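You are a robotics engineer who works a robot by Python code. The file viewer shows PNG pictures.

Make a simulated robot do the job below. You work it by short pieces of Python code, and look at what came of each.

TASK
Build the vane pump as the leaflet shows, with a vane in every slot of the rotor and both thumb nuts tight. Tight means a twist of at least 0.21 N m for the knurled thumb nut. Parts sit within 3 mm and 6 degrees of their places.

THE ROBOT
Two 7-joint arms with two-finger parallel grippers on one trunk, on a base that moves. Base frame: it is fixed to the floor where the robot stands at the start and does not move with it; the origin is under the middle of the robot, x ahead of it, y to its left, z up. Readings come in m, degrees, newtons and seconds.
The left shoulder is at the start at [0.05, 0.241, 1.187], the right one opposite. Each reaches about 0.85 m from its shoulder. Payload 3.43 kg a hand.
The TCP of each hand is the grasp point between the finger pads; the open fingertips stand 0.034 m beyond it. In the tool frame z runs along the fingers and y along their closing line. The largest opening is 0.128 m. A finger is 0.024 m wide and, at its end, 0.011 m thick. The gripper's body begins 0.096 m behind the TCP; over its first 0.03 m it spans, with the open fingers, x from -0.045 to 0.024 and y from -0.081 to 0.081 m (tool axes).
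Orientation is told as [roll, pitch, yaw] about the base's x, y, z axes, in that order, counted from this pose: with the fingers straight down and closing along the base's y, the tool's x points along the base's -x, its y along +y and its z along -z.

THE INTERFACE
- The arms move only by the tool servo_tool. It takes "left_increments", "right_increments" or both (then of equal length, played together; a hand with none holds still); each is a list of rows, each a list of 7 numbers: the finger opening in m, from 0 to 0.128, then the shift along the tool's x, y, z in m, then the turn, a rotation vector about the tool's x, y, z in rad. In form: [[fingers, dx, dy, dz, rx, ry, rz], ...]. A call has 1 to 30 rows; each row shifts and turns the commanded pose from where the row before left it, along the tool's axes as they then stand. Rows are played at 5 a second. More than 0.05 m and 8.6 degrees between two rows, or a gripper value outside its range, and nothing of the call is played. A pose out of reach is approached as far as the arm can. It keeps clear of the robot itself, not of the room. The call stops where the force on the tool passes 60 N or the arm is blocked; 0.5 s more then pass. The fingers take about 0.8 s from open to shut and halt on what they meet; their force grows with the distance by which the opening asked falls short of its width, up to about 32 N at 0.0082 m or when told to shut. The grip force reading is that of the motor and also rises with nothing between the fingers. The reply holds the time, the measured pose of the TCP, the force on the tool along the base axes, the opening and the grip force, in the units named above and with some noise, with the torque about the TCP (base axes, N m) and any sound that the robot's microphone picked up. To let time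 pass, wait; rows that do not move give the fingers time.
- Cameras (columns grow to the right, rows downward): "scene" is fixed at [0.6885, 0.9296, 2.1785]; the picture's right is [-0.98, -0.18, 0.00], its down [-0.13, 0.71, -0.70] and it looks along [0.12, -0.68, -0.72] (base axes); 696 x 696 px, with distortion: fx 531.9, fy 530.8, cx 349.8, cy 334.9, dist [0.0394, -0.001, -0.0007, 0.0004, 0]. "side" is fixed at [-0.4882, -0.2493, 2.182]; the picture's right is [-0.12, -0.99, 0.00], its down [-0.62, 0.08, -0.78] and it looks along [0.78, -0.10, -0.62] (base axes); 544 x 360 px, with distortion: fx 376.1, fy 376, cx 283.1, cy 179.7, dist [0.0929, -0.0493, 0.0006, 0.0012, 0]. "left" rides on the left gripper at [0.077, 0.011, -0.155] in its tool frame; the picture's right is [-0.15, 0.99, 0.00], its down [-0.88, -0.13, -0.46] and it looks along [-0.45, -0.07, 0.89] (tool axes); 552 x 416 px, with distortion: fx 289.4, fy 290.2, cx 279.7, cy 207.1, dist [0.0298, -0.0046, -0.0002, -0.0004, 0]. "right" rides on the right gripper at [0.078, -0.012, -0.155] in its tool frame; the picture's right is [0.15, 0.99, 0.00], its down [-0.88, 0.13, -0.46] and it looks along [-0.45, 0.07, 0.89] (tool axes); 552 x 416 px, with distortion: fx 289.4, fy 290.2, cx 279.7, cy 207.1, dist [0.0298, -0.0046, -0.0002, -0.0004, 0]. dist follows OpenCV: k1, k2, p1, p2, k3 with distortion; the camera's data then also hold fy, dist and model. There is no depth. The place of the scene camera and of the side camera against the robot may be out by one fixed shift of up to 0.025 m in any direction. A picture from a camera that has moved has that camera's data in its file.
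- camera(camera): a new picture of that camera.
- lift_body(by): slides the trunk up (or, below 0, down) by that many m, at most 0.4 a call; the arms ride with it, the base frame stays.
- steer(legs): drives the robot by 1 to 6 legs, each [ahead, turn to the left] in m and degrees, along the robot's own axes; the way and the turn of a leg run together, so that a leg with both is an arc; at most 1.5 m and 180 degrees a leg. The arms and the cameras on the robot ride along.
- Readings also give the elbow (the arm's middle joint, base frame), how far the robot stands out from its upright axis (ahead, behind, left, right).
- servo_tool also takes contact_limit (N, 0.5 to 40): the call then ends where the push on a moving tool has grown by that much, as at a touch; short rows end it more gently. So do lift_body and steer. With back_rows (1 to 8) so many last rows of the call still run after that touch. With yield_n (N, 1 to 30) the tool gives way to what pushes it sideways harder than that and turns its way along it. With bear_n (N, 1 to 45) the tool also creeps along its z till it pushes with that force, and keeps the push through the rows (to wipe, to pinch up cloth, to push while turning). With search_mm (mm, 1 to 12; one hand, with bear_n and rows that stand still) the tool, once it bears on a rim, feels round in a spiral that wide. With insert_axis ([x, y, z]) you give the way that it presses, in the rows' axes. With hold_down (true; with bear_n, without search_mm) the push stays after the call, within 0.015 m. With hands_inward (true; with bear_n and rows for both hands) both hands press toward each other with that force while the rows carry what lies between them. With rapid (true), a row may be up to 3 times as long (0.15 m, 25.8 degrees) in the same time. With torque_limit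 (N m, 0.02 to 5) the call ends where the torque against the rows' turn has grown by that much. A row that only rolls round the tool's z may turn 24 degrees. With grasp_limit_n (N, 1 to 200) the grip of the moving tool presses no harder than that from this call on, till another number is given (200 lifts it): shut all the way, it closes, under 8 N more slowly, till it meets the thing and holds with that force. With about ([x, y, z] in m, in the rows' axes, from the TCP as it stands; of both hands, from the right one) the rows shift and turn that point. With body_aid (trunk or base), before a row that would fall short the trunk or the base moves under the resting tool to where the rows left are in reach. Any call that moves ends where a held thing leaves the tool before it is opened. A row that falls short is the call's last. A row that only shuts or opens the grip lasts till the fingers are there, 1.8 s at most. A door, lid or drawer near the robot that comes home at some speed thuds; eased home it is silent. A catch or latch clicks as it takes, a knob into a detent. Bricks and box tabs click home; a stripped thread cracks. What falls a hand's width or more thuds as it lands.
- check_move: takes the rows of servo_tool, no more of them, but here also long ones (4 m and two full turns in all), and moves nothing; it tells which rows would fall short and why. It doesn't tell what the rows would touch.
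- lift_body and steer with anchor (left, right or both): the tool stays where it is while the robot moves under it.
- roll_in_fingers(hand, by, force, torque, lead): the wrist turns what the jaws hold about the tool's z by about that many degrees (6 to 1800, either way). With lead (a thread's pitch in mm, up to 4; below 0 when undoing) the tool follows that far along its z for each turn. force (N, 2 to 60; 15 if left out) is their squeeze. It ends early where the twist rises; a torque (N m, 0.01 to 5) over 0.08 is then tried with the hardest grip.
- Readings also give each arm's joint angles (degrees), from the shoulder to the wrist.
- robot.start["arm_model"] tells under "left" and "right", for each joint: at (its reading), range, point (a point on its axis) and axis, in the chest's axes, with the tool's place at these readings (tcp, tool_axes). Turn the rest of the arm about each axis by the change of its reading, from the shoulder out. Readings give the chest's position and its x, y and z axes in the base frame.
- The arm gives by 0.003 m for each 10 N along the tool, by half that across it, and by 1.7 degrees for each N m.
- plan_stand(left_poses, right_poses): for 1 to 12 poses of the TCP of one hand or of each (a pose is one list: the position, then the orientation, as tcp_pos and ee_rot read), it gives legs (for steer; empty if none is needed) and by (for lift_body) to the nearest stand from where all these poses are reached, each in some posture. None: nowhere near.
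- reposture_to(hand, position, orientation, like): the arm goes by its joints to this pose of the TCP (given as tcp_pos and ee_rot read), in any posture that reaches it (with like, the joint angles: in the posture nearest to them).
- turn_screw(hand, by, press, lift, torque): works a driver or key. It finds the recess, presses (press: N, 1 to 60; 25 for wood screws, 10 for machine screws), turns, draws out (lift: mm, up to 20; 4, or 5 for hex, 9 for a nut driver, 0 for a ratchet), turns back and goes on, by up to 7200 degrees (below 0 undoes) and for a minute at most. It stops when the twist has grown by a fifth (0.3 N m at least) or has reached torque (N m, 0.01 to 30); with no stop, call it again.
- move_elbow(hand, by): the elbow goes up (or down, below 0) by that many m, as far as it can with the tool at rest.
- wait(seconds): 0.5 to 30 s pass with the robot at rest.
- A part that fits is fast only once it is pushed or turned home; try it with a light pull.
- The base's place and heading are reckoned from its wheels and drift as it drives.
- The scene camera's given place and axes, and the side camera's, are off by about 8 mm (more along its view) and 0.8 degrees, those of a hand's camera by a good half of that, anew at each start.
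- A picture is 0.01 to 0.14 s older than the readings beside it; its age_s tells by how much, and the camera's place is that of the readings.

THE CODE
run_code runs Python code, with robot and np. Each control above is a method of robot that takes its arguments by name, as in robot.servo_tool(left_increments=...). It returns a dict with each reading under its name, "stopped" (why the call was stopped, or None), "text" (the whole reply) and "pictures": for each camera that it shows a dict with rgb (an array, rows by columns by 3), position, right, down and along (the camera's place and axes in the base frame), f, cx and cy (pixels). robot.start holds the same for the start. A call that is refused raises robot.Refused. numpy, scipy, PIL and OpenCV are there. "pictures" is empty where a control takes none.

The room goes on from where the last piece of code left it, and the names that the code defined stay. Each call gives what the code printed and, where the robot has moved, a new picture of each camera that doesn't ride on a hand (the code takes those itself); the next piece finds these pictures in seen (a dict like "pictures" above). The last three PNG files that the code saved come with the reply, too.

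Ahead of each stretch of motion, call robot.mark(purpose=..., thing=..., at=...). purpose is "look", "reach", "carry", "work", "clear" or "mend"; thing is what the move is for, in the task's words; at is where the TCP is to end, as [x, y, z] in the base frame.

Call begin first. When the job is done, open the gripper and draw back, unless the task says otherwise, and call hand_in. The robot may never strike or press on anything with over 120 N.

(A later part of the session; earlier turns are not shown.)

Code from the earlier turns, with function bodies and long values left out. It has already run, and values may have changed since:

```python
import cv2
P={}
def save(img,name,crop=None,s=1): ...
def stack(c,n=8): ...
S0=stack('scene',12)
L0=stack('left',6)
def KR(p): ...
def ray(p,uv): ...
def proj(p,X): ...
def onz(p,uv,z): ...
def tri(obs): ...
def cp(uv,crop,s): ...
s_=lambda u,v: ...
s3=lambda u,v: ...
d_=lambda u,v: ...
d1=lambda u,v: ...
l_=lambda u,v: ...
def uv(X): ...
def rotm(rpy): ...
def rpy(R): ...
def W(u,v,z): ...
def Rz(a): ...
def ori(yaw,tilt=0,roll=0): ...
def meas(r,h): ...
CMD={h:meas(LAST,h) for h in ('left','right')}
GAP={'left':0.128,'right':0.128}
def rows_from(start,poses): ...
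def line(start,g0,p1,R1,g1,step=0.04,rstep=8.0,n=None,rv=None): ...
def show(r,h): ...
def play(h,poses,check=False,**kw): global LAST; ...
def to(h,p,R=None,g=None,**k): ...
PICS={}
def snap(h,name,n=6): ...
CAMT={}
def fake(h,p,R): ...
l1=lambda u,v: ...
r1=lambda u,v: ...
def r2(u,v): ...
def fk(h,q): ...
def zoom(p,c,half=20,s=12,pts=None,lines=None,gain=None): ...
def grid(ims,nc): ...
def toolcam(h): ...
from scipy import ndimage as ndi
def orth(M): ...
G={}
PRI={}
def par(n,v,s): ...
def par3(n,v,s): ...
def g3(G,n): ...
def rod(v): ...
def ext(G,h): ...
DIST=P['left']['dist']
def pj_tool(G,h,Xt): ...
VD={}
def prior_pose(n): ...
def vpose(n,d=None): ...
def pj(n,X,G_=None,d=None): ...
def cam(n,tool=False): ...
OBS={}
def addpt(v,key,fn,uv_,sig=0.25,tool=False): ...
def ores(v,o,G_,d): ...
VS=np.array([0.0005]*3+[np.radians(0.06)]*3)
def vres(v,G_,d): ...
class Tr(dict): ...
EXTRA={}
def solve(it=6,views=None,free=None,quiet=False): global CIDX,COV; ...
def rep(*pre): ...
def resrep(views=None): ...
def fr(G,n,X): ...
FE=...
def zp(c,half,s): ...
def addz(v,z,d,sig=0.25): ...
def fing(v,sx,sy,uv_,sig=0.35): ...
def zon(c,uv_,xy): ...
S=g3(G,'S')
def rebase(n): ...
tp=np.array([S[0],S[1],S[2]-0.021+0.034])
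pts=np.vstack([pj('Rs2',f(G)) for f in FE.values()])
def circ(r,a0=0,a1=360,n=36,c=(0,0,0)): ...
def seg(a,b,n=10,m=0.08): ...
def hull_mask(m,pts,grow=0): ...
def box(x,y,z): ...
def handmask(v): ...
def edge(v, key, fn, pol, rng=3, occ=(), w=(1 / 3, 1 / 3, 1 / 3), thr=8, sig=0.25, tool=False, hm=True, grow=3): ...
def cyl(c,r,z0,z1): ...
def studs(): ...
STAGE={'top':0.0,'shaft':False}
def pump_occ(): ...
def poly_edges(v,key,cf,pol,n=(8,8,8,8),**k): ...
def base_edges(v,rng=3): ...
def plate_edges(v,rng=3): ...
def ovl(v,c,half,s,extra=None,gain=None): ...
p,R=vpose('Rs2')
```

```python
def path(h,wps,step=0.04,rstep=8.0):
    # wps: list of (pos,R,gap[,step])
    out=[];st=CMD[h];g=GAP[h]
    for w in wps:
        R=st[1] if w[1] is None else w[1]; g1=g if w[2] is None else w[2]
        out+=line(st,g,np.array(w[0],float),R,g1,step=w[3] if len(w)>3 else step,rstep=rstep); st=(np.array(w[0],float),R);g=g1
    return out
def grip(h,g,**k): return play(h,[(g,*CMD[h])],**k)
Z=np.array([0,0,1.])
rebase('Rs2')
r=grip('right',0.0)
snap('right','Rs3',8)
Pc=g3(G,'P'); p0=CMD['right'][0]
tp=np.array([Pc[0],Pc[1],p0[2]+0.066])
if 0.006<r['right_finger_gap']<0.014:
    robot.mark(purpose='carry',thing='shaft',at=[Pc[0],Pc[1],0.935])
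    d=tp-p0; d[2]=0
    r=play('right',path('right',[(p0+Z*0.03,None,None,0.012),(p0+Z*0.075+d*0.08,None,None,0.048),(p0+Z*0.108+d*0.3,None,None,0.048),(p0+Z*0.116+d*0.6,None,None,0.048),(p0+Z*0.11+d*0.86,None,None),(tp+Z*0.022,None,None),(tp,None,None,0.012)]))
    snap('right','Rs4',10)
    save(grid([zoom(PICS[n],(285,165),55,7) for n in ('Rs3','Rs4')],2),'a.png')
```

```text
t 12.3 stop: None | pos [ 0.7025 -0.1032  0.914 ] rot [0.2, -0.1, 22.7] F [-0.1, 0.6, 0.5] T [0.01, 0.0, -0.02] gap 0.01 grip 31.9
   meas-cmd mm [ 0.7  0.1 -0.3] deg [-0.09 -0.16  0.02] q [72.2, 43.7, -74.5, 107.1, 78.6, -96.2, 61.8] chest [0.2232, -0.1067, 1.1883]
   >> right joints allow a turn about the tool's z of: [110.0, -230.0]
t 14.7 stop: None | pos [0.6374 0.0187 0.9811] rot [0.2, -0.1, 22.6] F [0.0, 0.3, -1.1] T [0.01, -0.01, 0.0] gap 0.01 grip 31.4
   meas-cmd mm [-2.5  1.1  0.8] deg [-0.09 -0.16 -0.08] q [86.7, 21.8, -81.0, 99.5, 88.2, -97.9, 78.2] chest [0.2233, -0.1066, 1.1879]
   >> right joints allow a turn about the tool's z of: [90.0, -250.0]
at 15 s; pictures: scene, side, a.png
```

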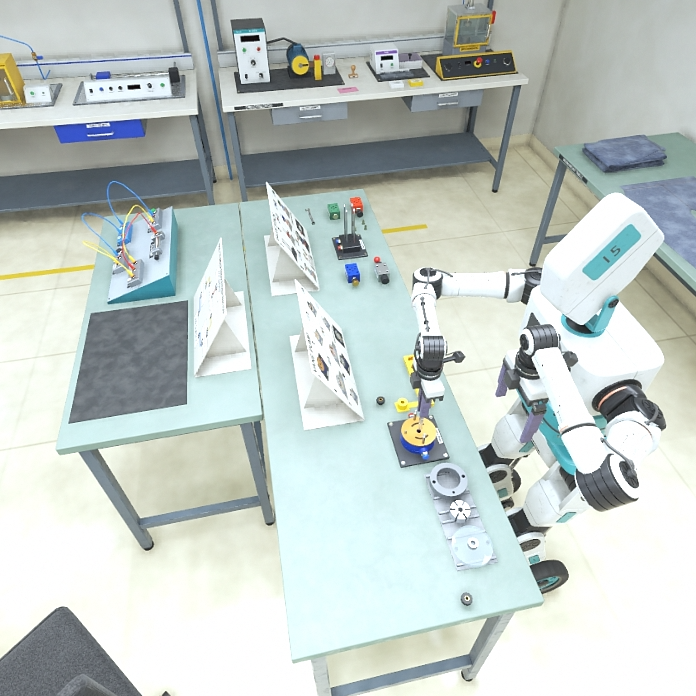

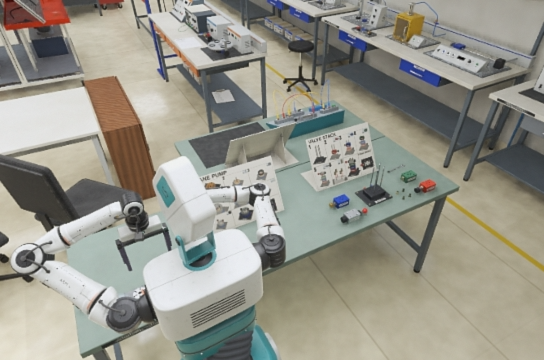

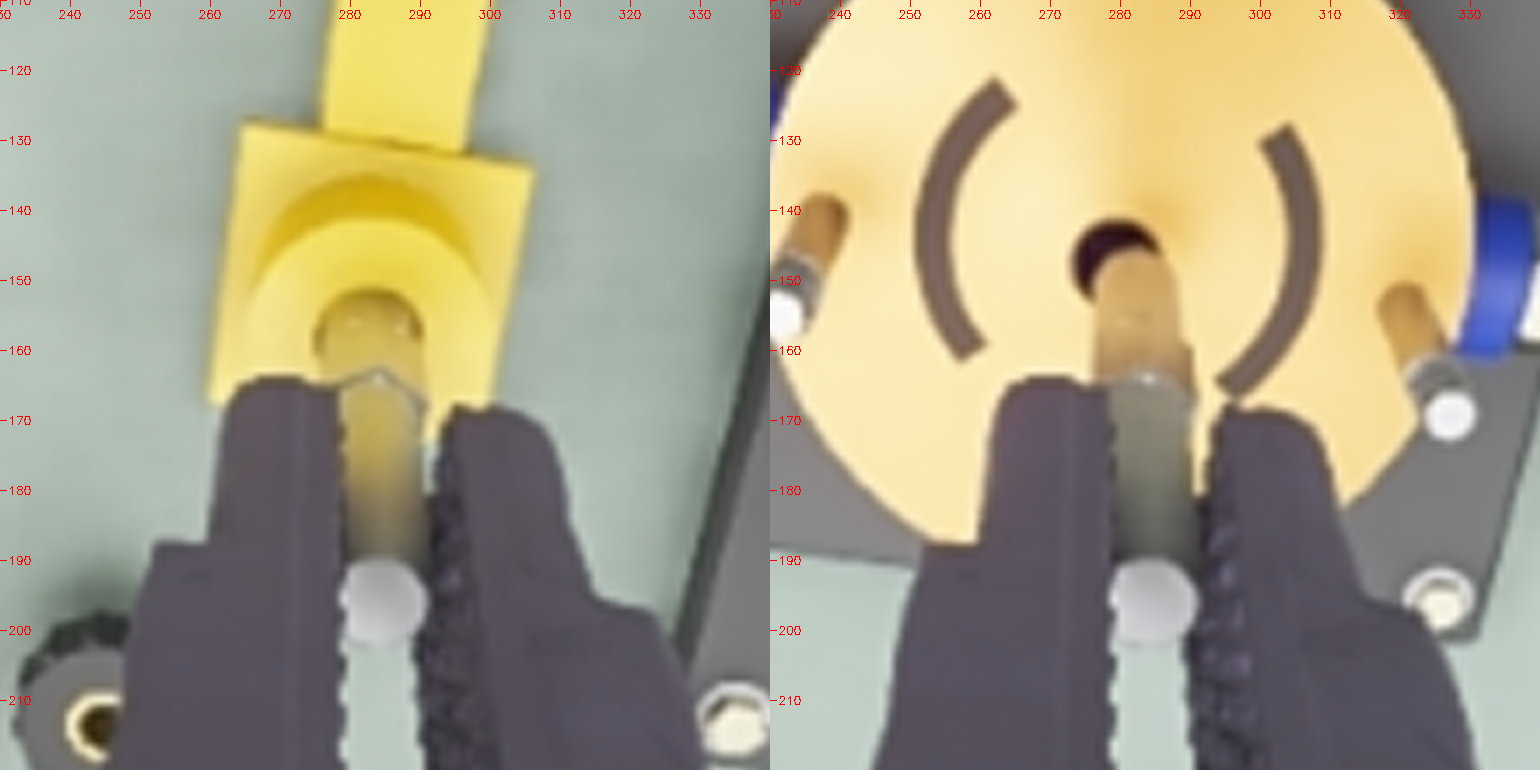

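```python
def loc(v,fns=None,full=False):
    fns=fns or [base_edges,plate_edges]
    for rng in (4,2):
        for f in fns: f(v,rng)
        solve(3,[v],free=[],quiet=True)
    if full: solve(3)
    p,R=vpose(v); n=sum(len(o['uv']) for o in OBS[v].values()); e=np.concatenate([ores(v,o,G,VD[v]) for o in OBS[v].values()])
    print(v,'pose',p,np.round(rpy(R),2),'d',np.round(VD[v][:3]*1000,2),np.round(np.degrees(VD[v][3:]),2),'n',n,'med err',round(float(np.median(np.abs(e))),2))
    return p,R
PICS['Rs4']['held']=[cyl((0,0),0.006,0.01,0.112)]
loc('Rs3'); p,R=loc('Rs4',full=True); rep('right','Px','Py','Pz')
p3,R3=vpose('Rs3')
bt=R3.T@(np.array([G['Sx'],G['Sy'],0.806])-p3); print('bottom in tool',bt,'top',R3.T@(g3(G,'S')-p3))
print('bottom - hole',p+R@bt-g3(G,'P'))
ax=R3.T@Z
L=[pj_tool(G,'right',circ(0.005,0,359,c=bt+ax*k)) for k in (0,0.097)]
save(grid([ovl('Rs4',(283,170),(25,40),12,L),zoom(PICS['Rs4'],(283,160),(20,24),20),zoom(PICS['Rs2'],(283,160),(14,24),20)],3),'a.png')
save(zoom(stack('scene',8),(420,425),30,14),'b.png')
```

```text
Rs3 pose [ 0.7015 -0.1034  0.9142] [ 0.33 -0.05 22.72] d [-0.65 -0.25  0.08] [0.09 0.08 0.01] n 170 med err 0.1
cost 358.8 n 1094
Rs4 pose [0.6375 0.0187 0.9803] [ 0.25 -0.07 22.69] d [0.25 0.22 0.22] [-0.    0.02  0.01] n 138 med err 0.07
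right_tx=-4.16±0.35  right_ty=-0.96±0.39  right_tz=-10.30±0.98  right_rx=0.58±0.11  right_ry=-0.39±0.06  right_rz=0.49±0.06  right_f=0.66±2.62  right_cx=-0.39±0.44  right_cy=0.00±0.61  Px=639.99±0.41  Py=17.48±0.45  Pz=853.68±0.93  Pyaw=22.91±0.08  Pzb=-43.62±0.18
bottom in tool [-0.0007 -0.      0.1081] top [-0.0008  0.0005  0.0113]
bottom - hole [-0.0019  0.002   0.0185]
at 15 s; pictures: b.png
```

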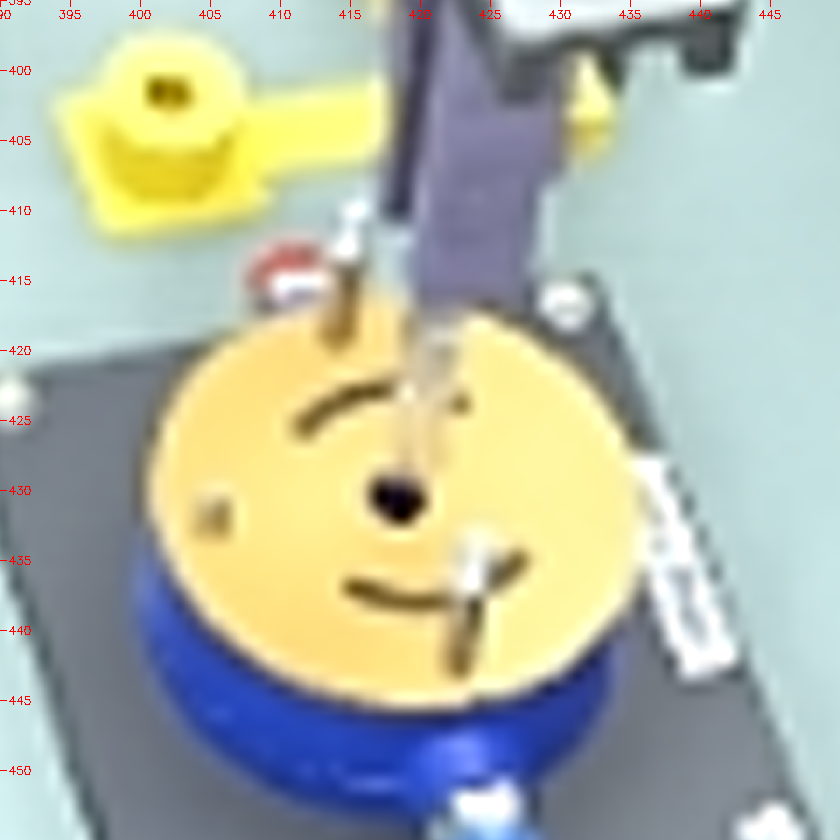

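View /workdir/runs/start0/a.png

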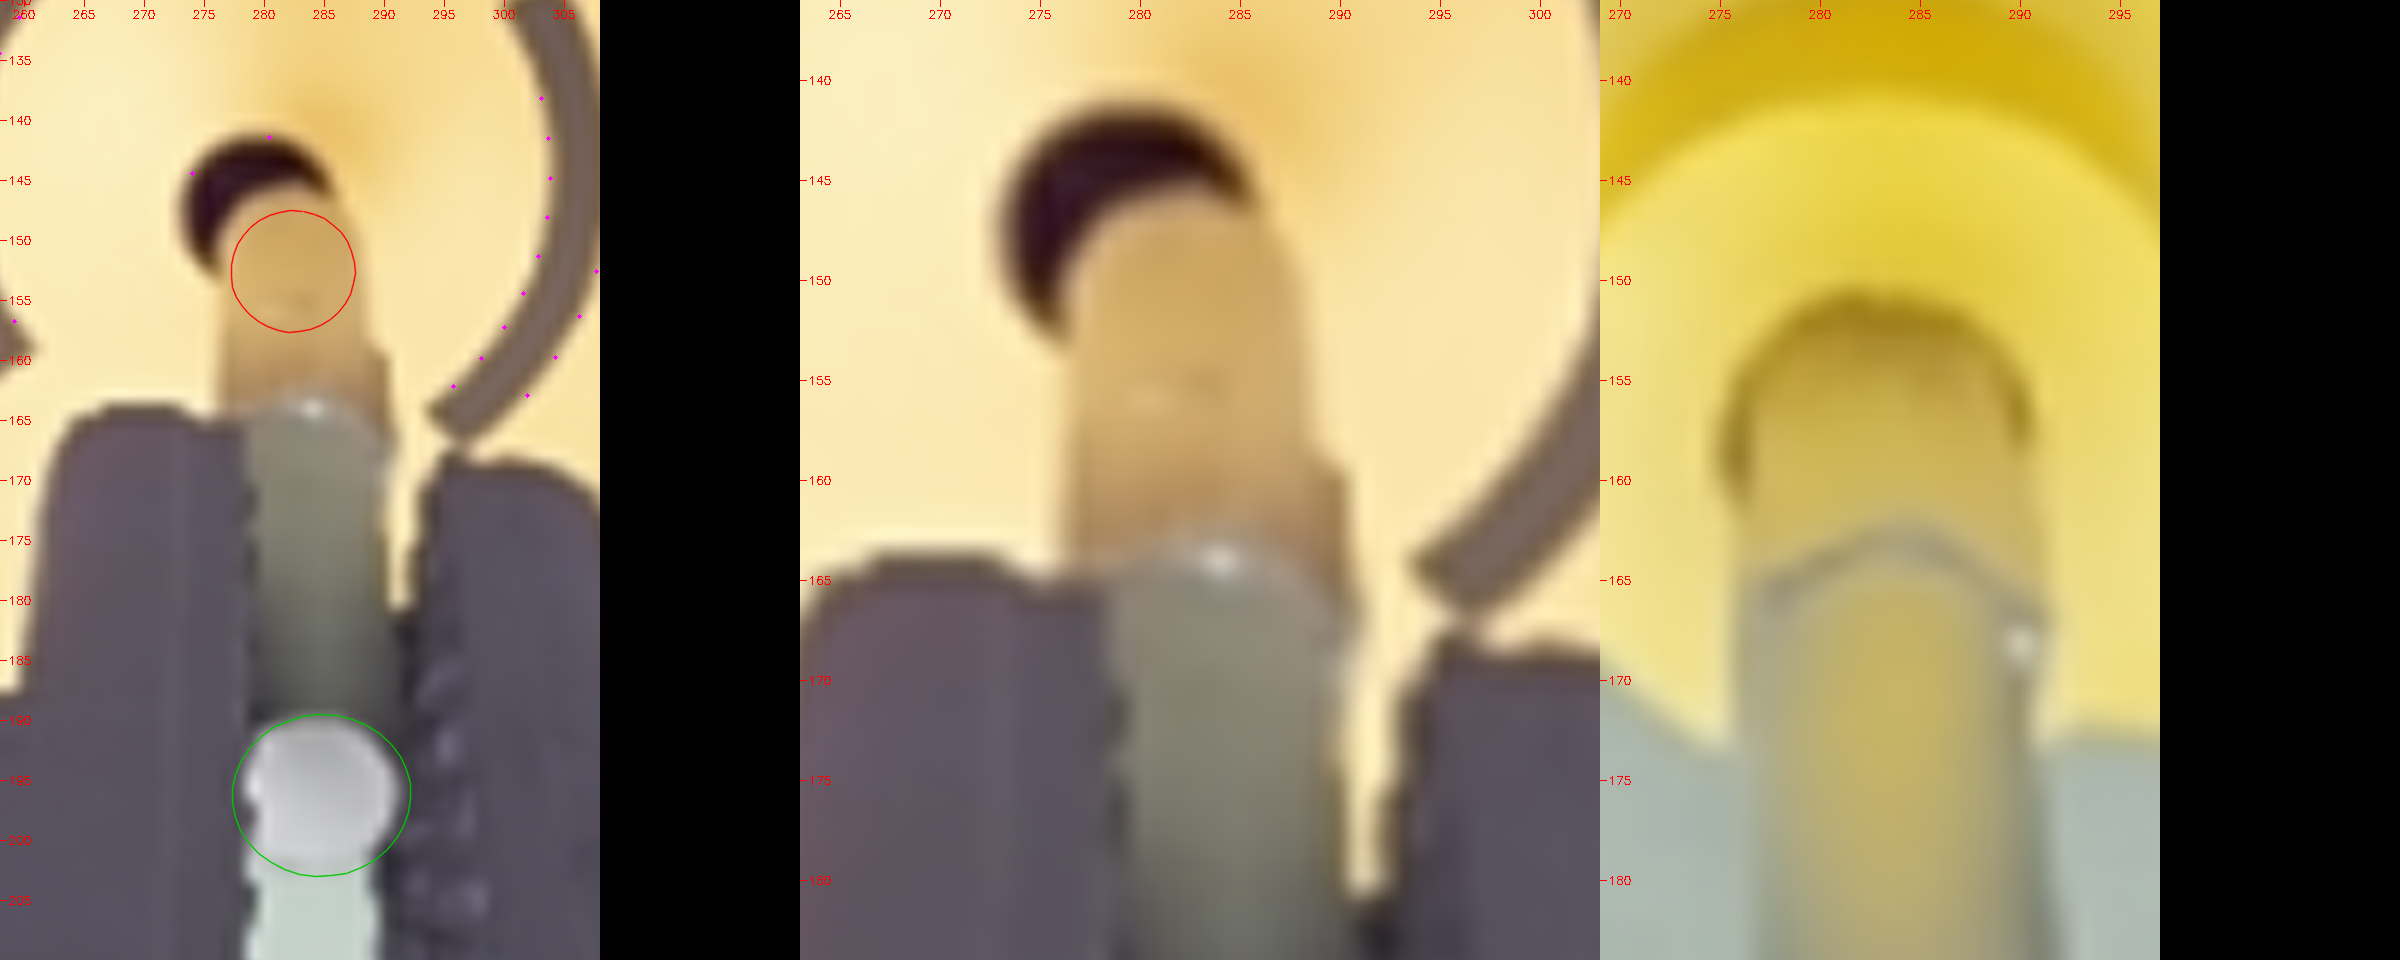

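```python
def rect(c,ctr,half,res=0.0002,yaw=0,order=3):
    # top view: picture up = +x of frame (yaw), picture left = +y
    n=int(2*half/res); a=(np.arange(n)-(n-1)/2)*res
    xx,yy=np.meshgrid(-a,-a,indexing='ij'); X=np.c_[xx.ravel(),yy.ravel(),0*xx.ravel()]@Rz(yaw).T+np.array(ctr)
    q=proj(c,X).reshape(n,n,2).astype(np.float32)
    return cv2.remap(c['rgb'],q[...,0],q[...,1],cv2.INTER_CUBIC)
def harm(c,ctr,r0,r1,k=6):
    a=np.radians(np.arange(0,360,2)); s=0
    I=c['rgb'].astype(float).mean(2)
    for r_ in np.linspace(r0,r1,6):
        q=proj(c,np.c_[r_*np.cos(a),r_*np.sin(a),0*a]+ctr); s=s+np.mean(-ndi.map_coordinates(I,[q[:,1],q[:,0]],order=3)*np.exp(1j*k*a))
    return round(np.degrees(np.angle(s))/k,1),round(abs(s)/6,1)
ims=[]
for c,q in ((cam('L1'),cp((737,457),(240,120),8)),(L0,cp((768,305),(200,170),5)),(S0,cp((352,417),(410,450),7))):
    X=onz(c,q,0.834); print(X,harm(c,X,0.005,0.008),harm(c,X,0.013,0.022),harm(c,X,0.005,0.008,1)); ims.append(rect(c,X,0.03,0.00015,22.9))
save(grid(ims,3),'a.png')
```

```text
[0.5054 0.2348 0.834 ] (np.float64(-26.5), np.float64(6.8)) (np.float64(9.9), np.float64(27.4)) (np.float64(-61.0), np.float64(5.0))
[0.5105 0.2336 0.834 ] (np.float64(-22.9), np.float64(6.4)) (np.float64(9.3), np.float64(25.1)) (np.float64(50.4), np.float64(5.2))
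[0.5167 0.2331 0.834 ] (np.float64(-20.4), np.float64(5.2)) (np.float64(9.8), np.float64(16.0)) (np.float64(156.8), np.float64(0.8))
at 15 s; pictures: a.png
```

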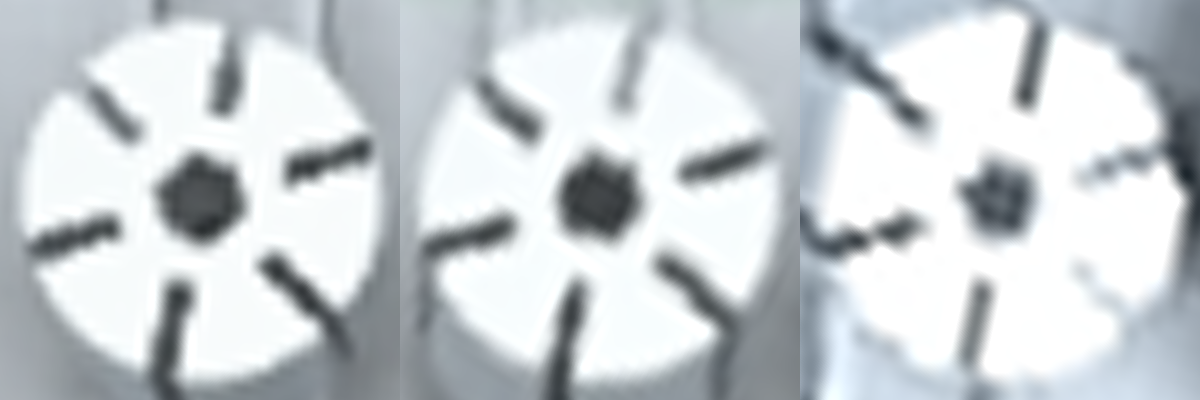

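```python
rebase('Rs4'); p0=CMD['right'][0]
t1=p0+np.array([0.0021,-0.0019,-0.009])
r=play('right',path('right',[(t1,None,None,0.005),(t1-Z*0.026,None,None,0.004),(t1-Z*0.042,None,None,0.002)]),contact_limit=5)
snap('right','Rs5',8); PICS['Rs5']['held']=PICS['Rs4']['held']; STAGE['shaft']=True
p,R=loc('Rs5'); print('bottom - hole',p+R@bt-g3(G,'P'))
save(zoom(PICS['Rs5'],(283,165),70,7),'a.png')
```

```text
t 18.6 stop: stopped in row 17 (right hand): the force on the tool changed by as much as was asked; the commanded pose now lies on the row's line, as far along as the tool got | pos [0.6401 0.017  0.9337] rot [0.4, 0.0, 22.8] F [-0.4, 0.9, 0.2] T [0.05, -0.01, -0.01] gap 0.01 grip 32.4
   meas-cmd mm [0.5 0.2 4.4] deg [0.11 0.12 0.11] q [83.2, 22.7, -84.9, 99.4, 84.3, -93.1, 77.2] chest [0.223, -0.1063, 1.1859]
   >> right joints allow a turn about the tool's z of: [90.0, -250.0]
   >> stopped in row 17 (right hand): the force on the tool changed by as much as was asked; the commanded pose now lies on the row's line, as far along as the tool got
Rs5 pose [0.64   0.0167 0.9339] [ 0.39  0.07 22.72] d [ 0.23 -0.65  0.27] [-0.01  0.02 -0.07] n 118 med err 0.08
bottom - hole [ 0.0003  0.0001 -0.0279]
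at 19 s; pictures: scene, side, a.png
```

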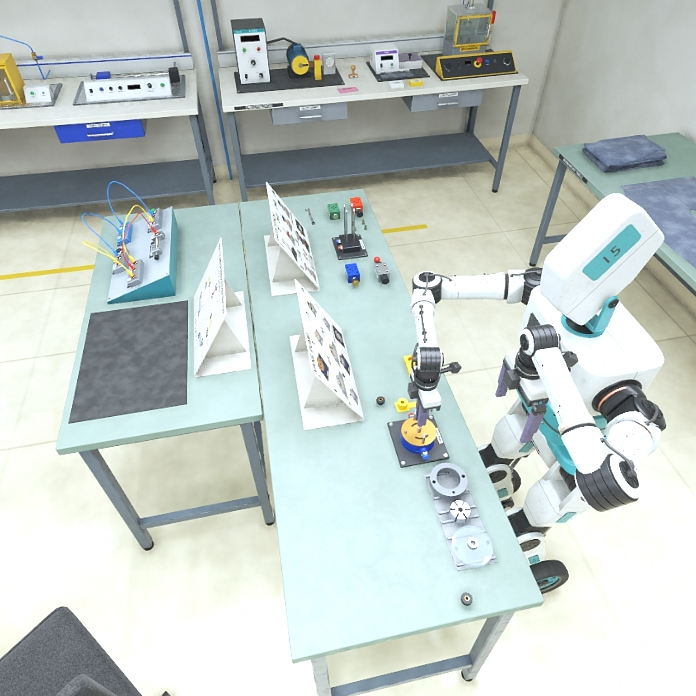

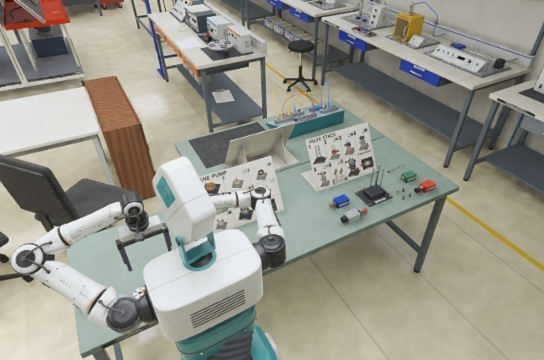

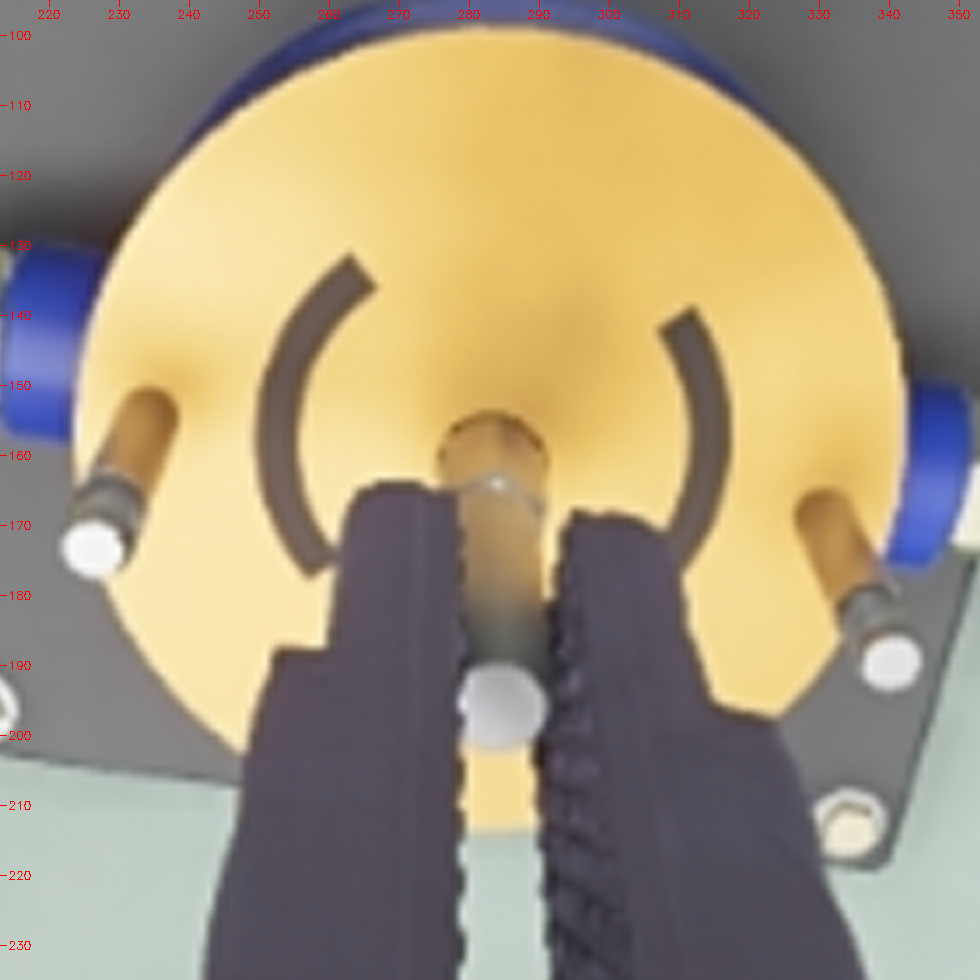

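```python
rebase('Rs5'); p0=CMD['right'][0]
v6=FE['v6'](G)[0]; tp=np.array([v6[0],v6[1],0.97])
robot.mark(purpose='clear',thing='shaft',at=list(tp))
ps=[(0.024,*CMD['right'])]+line(CMD['right'],0.024,p0+Z*0.04,CMD['right'][1],0.024,step=0.02)
ps+=line(ps[-1][1:],0.024,tp,ori(22.9),0.018,step=0.045)
r=play('right',ps)
snap('right','Rw1',8)
RC=onz(cam('L1'),cp((317,505),(240,120),8),0.834); print('ring',RC)
robot.mark(purpose='reach',thing='cam ring',at=[RC[0],RC[1],0.85])
tp=np.array([RC[0],RC[1],0.93]); mid=0.35*CMD['left'][0]+0.65*tp
ps=path('left',[(mid,ori(75),None),(tp,ori(113),None),(tp-Z*0.08,None,None),(tp+Z*0.07,None,None),([Pc[0],Pc[1],1.0],ori(23),None)],step=0.048,rstep=8.4)
play('left',ps,check=True)
r=play('left',to('left',mid,ori(75)))
snap('left','Lr1',8)
save(np.vstack([zoom(PICS[n],(276,150),(276,150),2,pts=np.vstack([pj(n,f(G)) for f in FE.values()])) for n in ('Rw1','Lr1')]),'a.png')
```

```text
t 21.9 stop: None | pos [ 0.7019 -0.3017  0.9718] rot [0.1, 0.1, 23.3] F [-0.3, -0.8, -0.3] T [-0.02, -0.05, 0.03] gap 0.0182 grip 0.1
   meas-cmd mm [ 3.4 -1.4  1.8] deg [0.05 0.13 0.4 ] q [81.0, 81.4, -75.9, 120.9, 91.5, -95.1, 39.8] chest [0.2227, -0.1054, 1.1858]
   >> right joints allow a turn about the tool's z of: [130.0, -210.0]
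ring [0.5398 0.1487 0.834 ]
every row is in reach
t 23.9 stop: None | pos [0.4996 0.1401 1.0079] rot [0.0, 0.0, 75.0] F [-0.2, -0.3, -0.1] T [0.03, 0.01, 0.0] gap 0.1281 grip 0.0
   meas-cmd mm [-0.2  1.3 -0.1] deg [-0. -0. -0.] q [106.1, 36.7, -95.6, 121.4, -76.9, 86.8, -44.9] chest [0.2225, -0.1054, 1.1857]
   >> left joints allow a turn about the tool's z of: [130.0, -240.0]
at 24 s; pictures: scene, side, a.png
```

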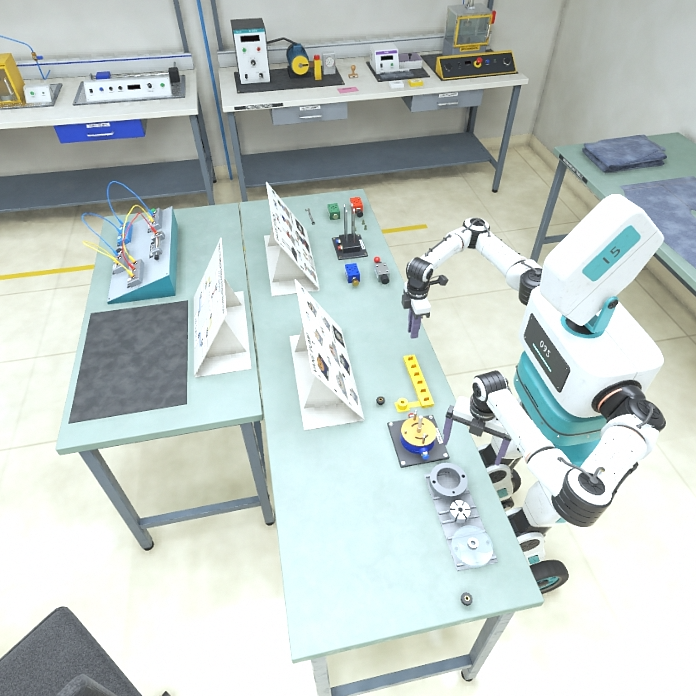

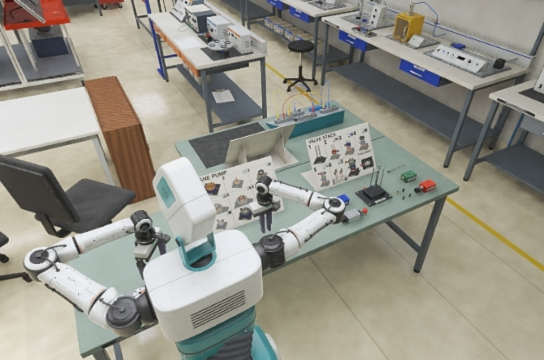

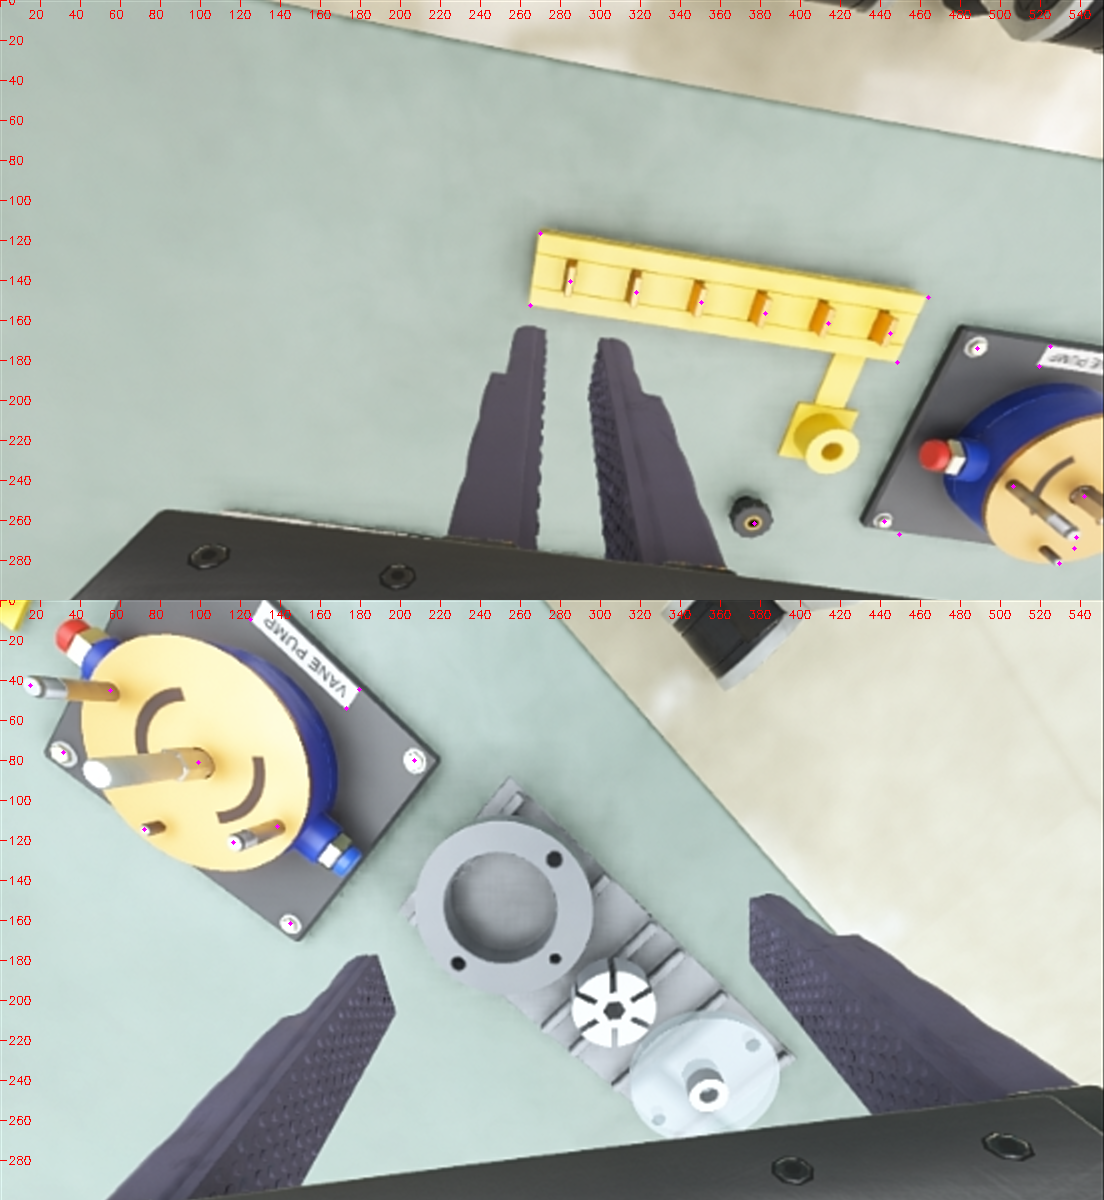

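```python
loc('Rw1');loc('Lr1',full=True)
RC=onz(cam('Lr1'),(251.7,153),0.834); print(RC)
rebase('Lr1')
r=play('left',to('left',[RC[0],RC[1],0.925],ori(113)))
snap('left','Lr2',8)
save(zoom(PICS['Lr2'],(276,150),(160,150),4,pts=np.vstack([pj('Lr2',f(G)) for f in FE.values()])),'a.png')
ims=[]
for sg in (-1,1):
    g=0.064+G['Fg']
    L=pj_tool(G,'left',[[0.012,sg*g,0],[0.012,sg*g,0.034],[-0.012,sg*g,0.034],[-0.012,sg*g,0]])
    ims.append(zoom(PICS['Lr1'],L[1:3].mean(0),22,14,pts=L))
save(grid(ims,2),'b.png')
save(zoom(PICS['Lr1'],(300,190),(100,90),7),'c.png')
```

```text
Rw1 pose [ 0.701  -0.3017  0.9716] [ 0.12 -0.03 23.14] d [-0.42  0.6   0.23] [ 0.08 -0.02 -0.08] n 93 med err 0.09
cost 446.9 n 1449
Lr1 pose [0.4994 0.1398 1.0074] [-0.01  0.03 75.04] d [ 0.11  0.11 -0.21] [ 0.02  0.04 -0.  ] n 126 med err 0.12
[0.5392 0.1456 0.834 ]
t 25.4 stop: None | pos [0.54   0.144  0.9249] rot [0.0, -0.2, 112.9] F [-0.7, 0.2, 0.5] T [0.03, -0.02, -0.02] gap 0.1281 grip 0.1
   meas-cmd mm [ 0.8 -1.6 -0.1] deg [ 0.18  0.08 -0.1 ] q [98.7, 31.7, -104.3, 113.2, -86.9, 78.4, -10.5] chest [0.2226, -0.1054, 1.1857]
   >> left joints allow a turn about the tool's z of: [160.0, -180.0]
at 25 s; pictures: scene, side, a.png, b.png, c.png
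```

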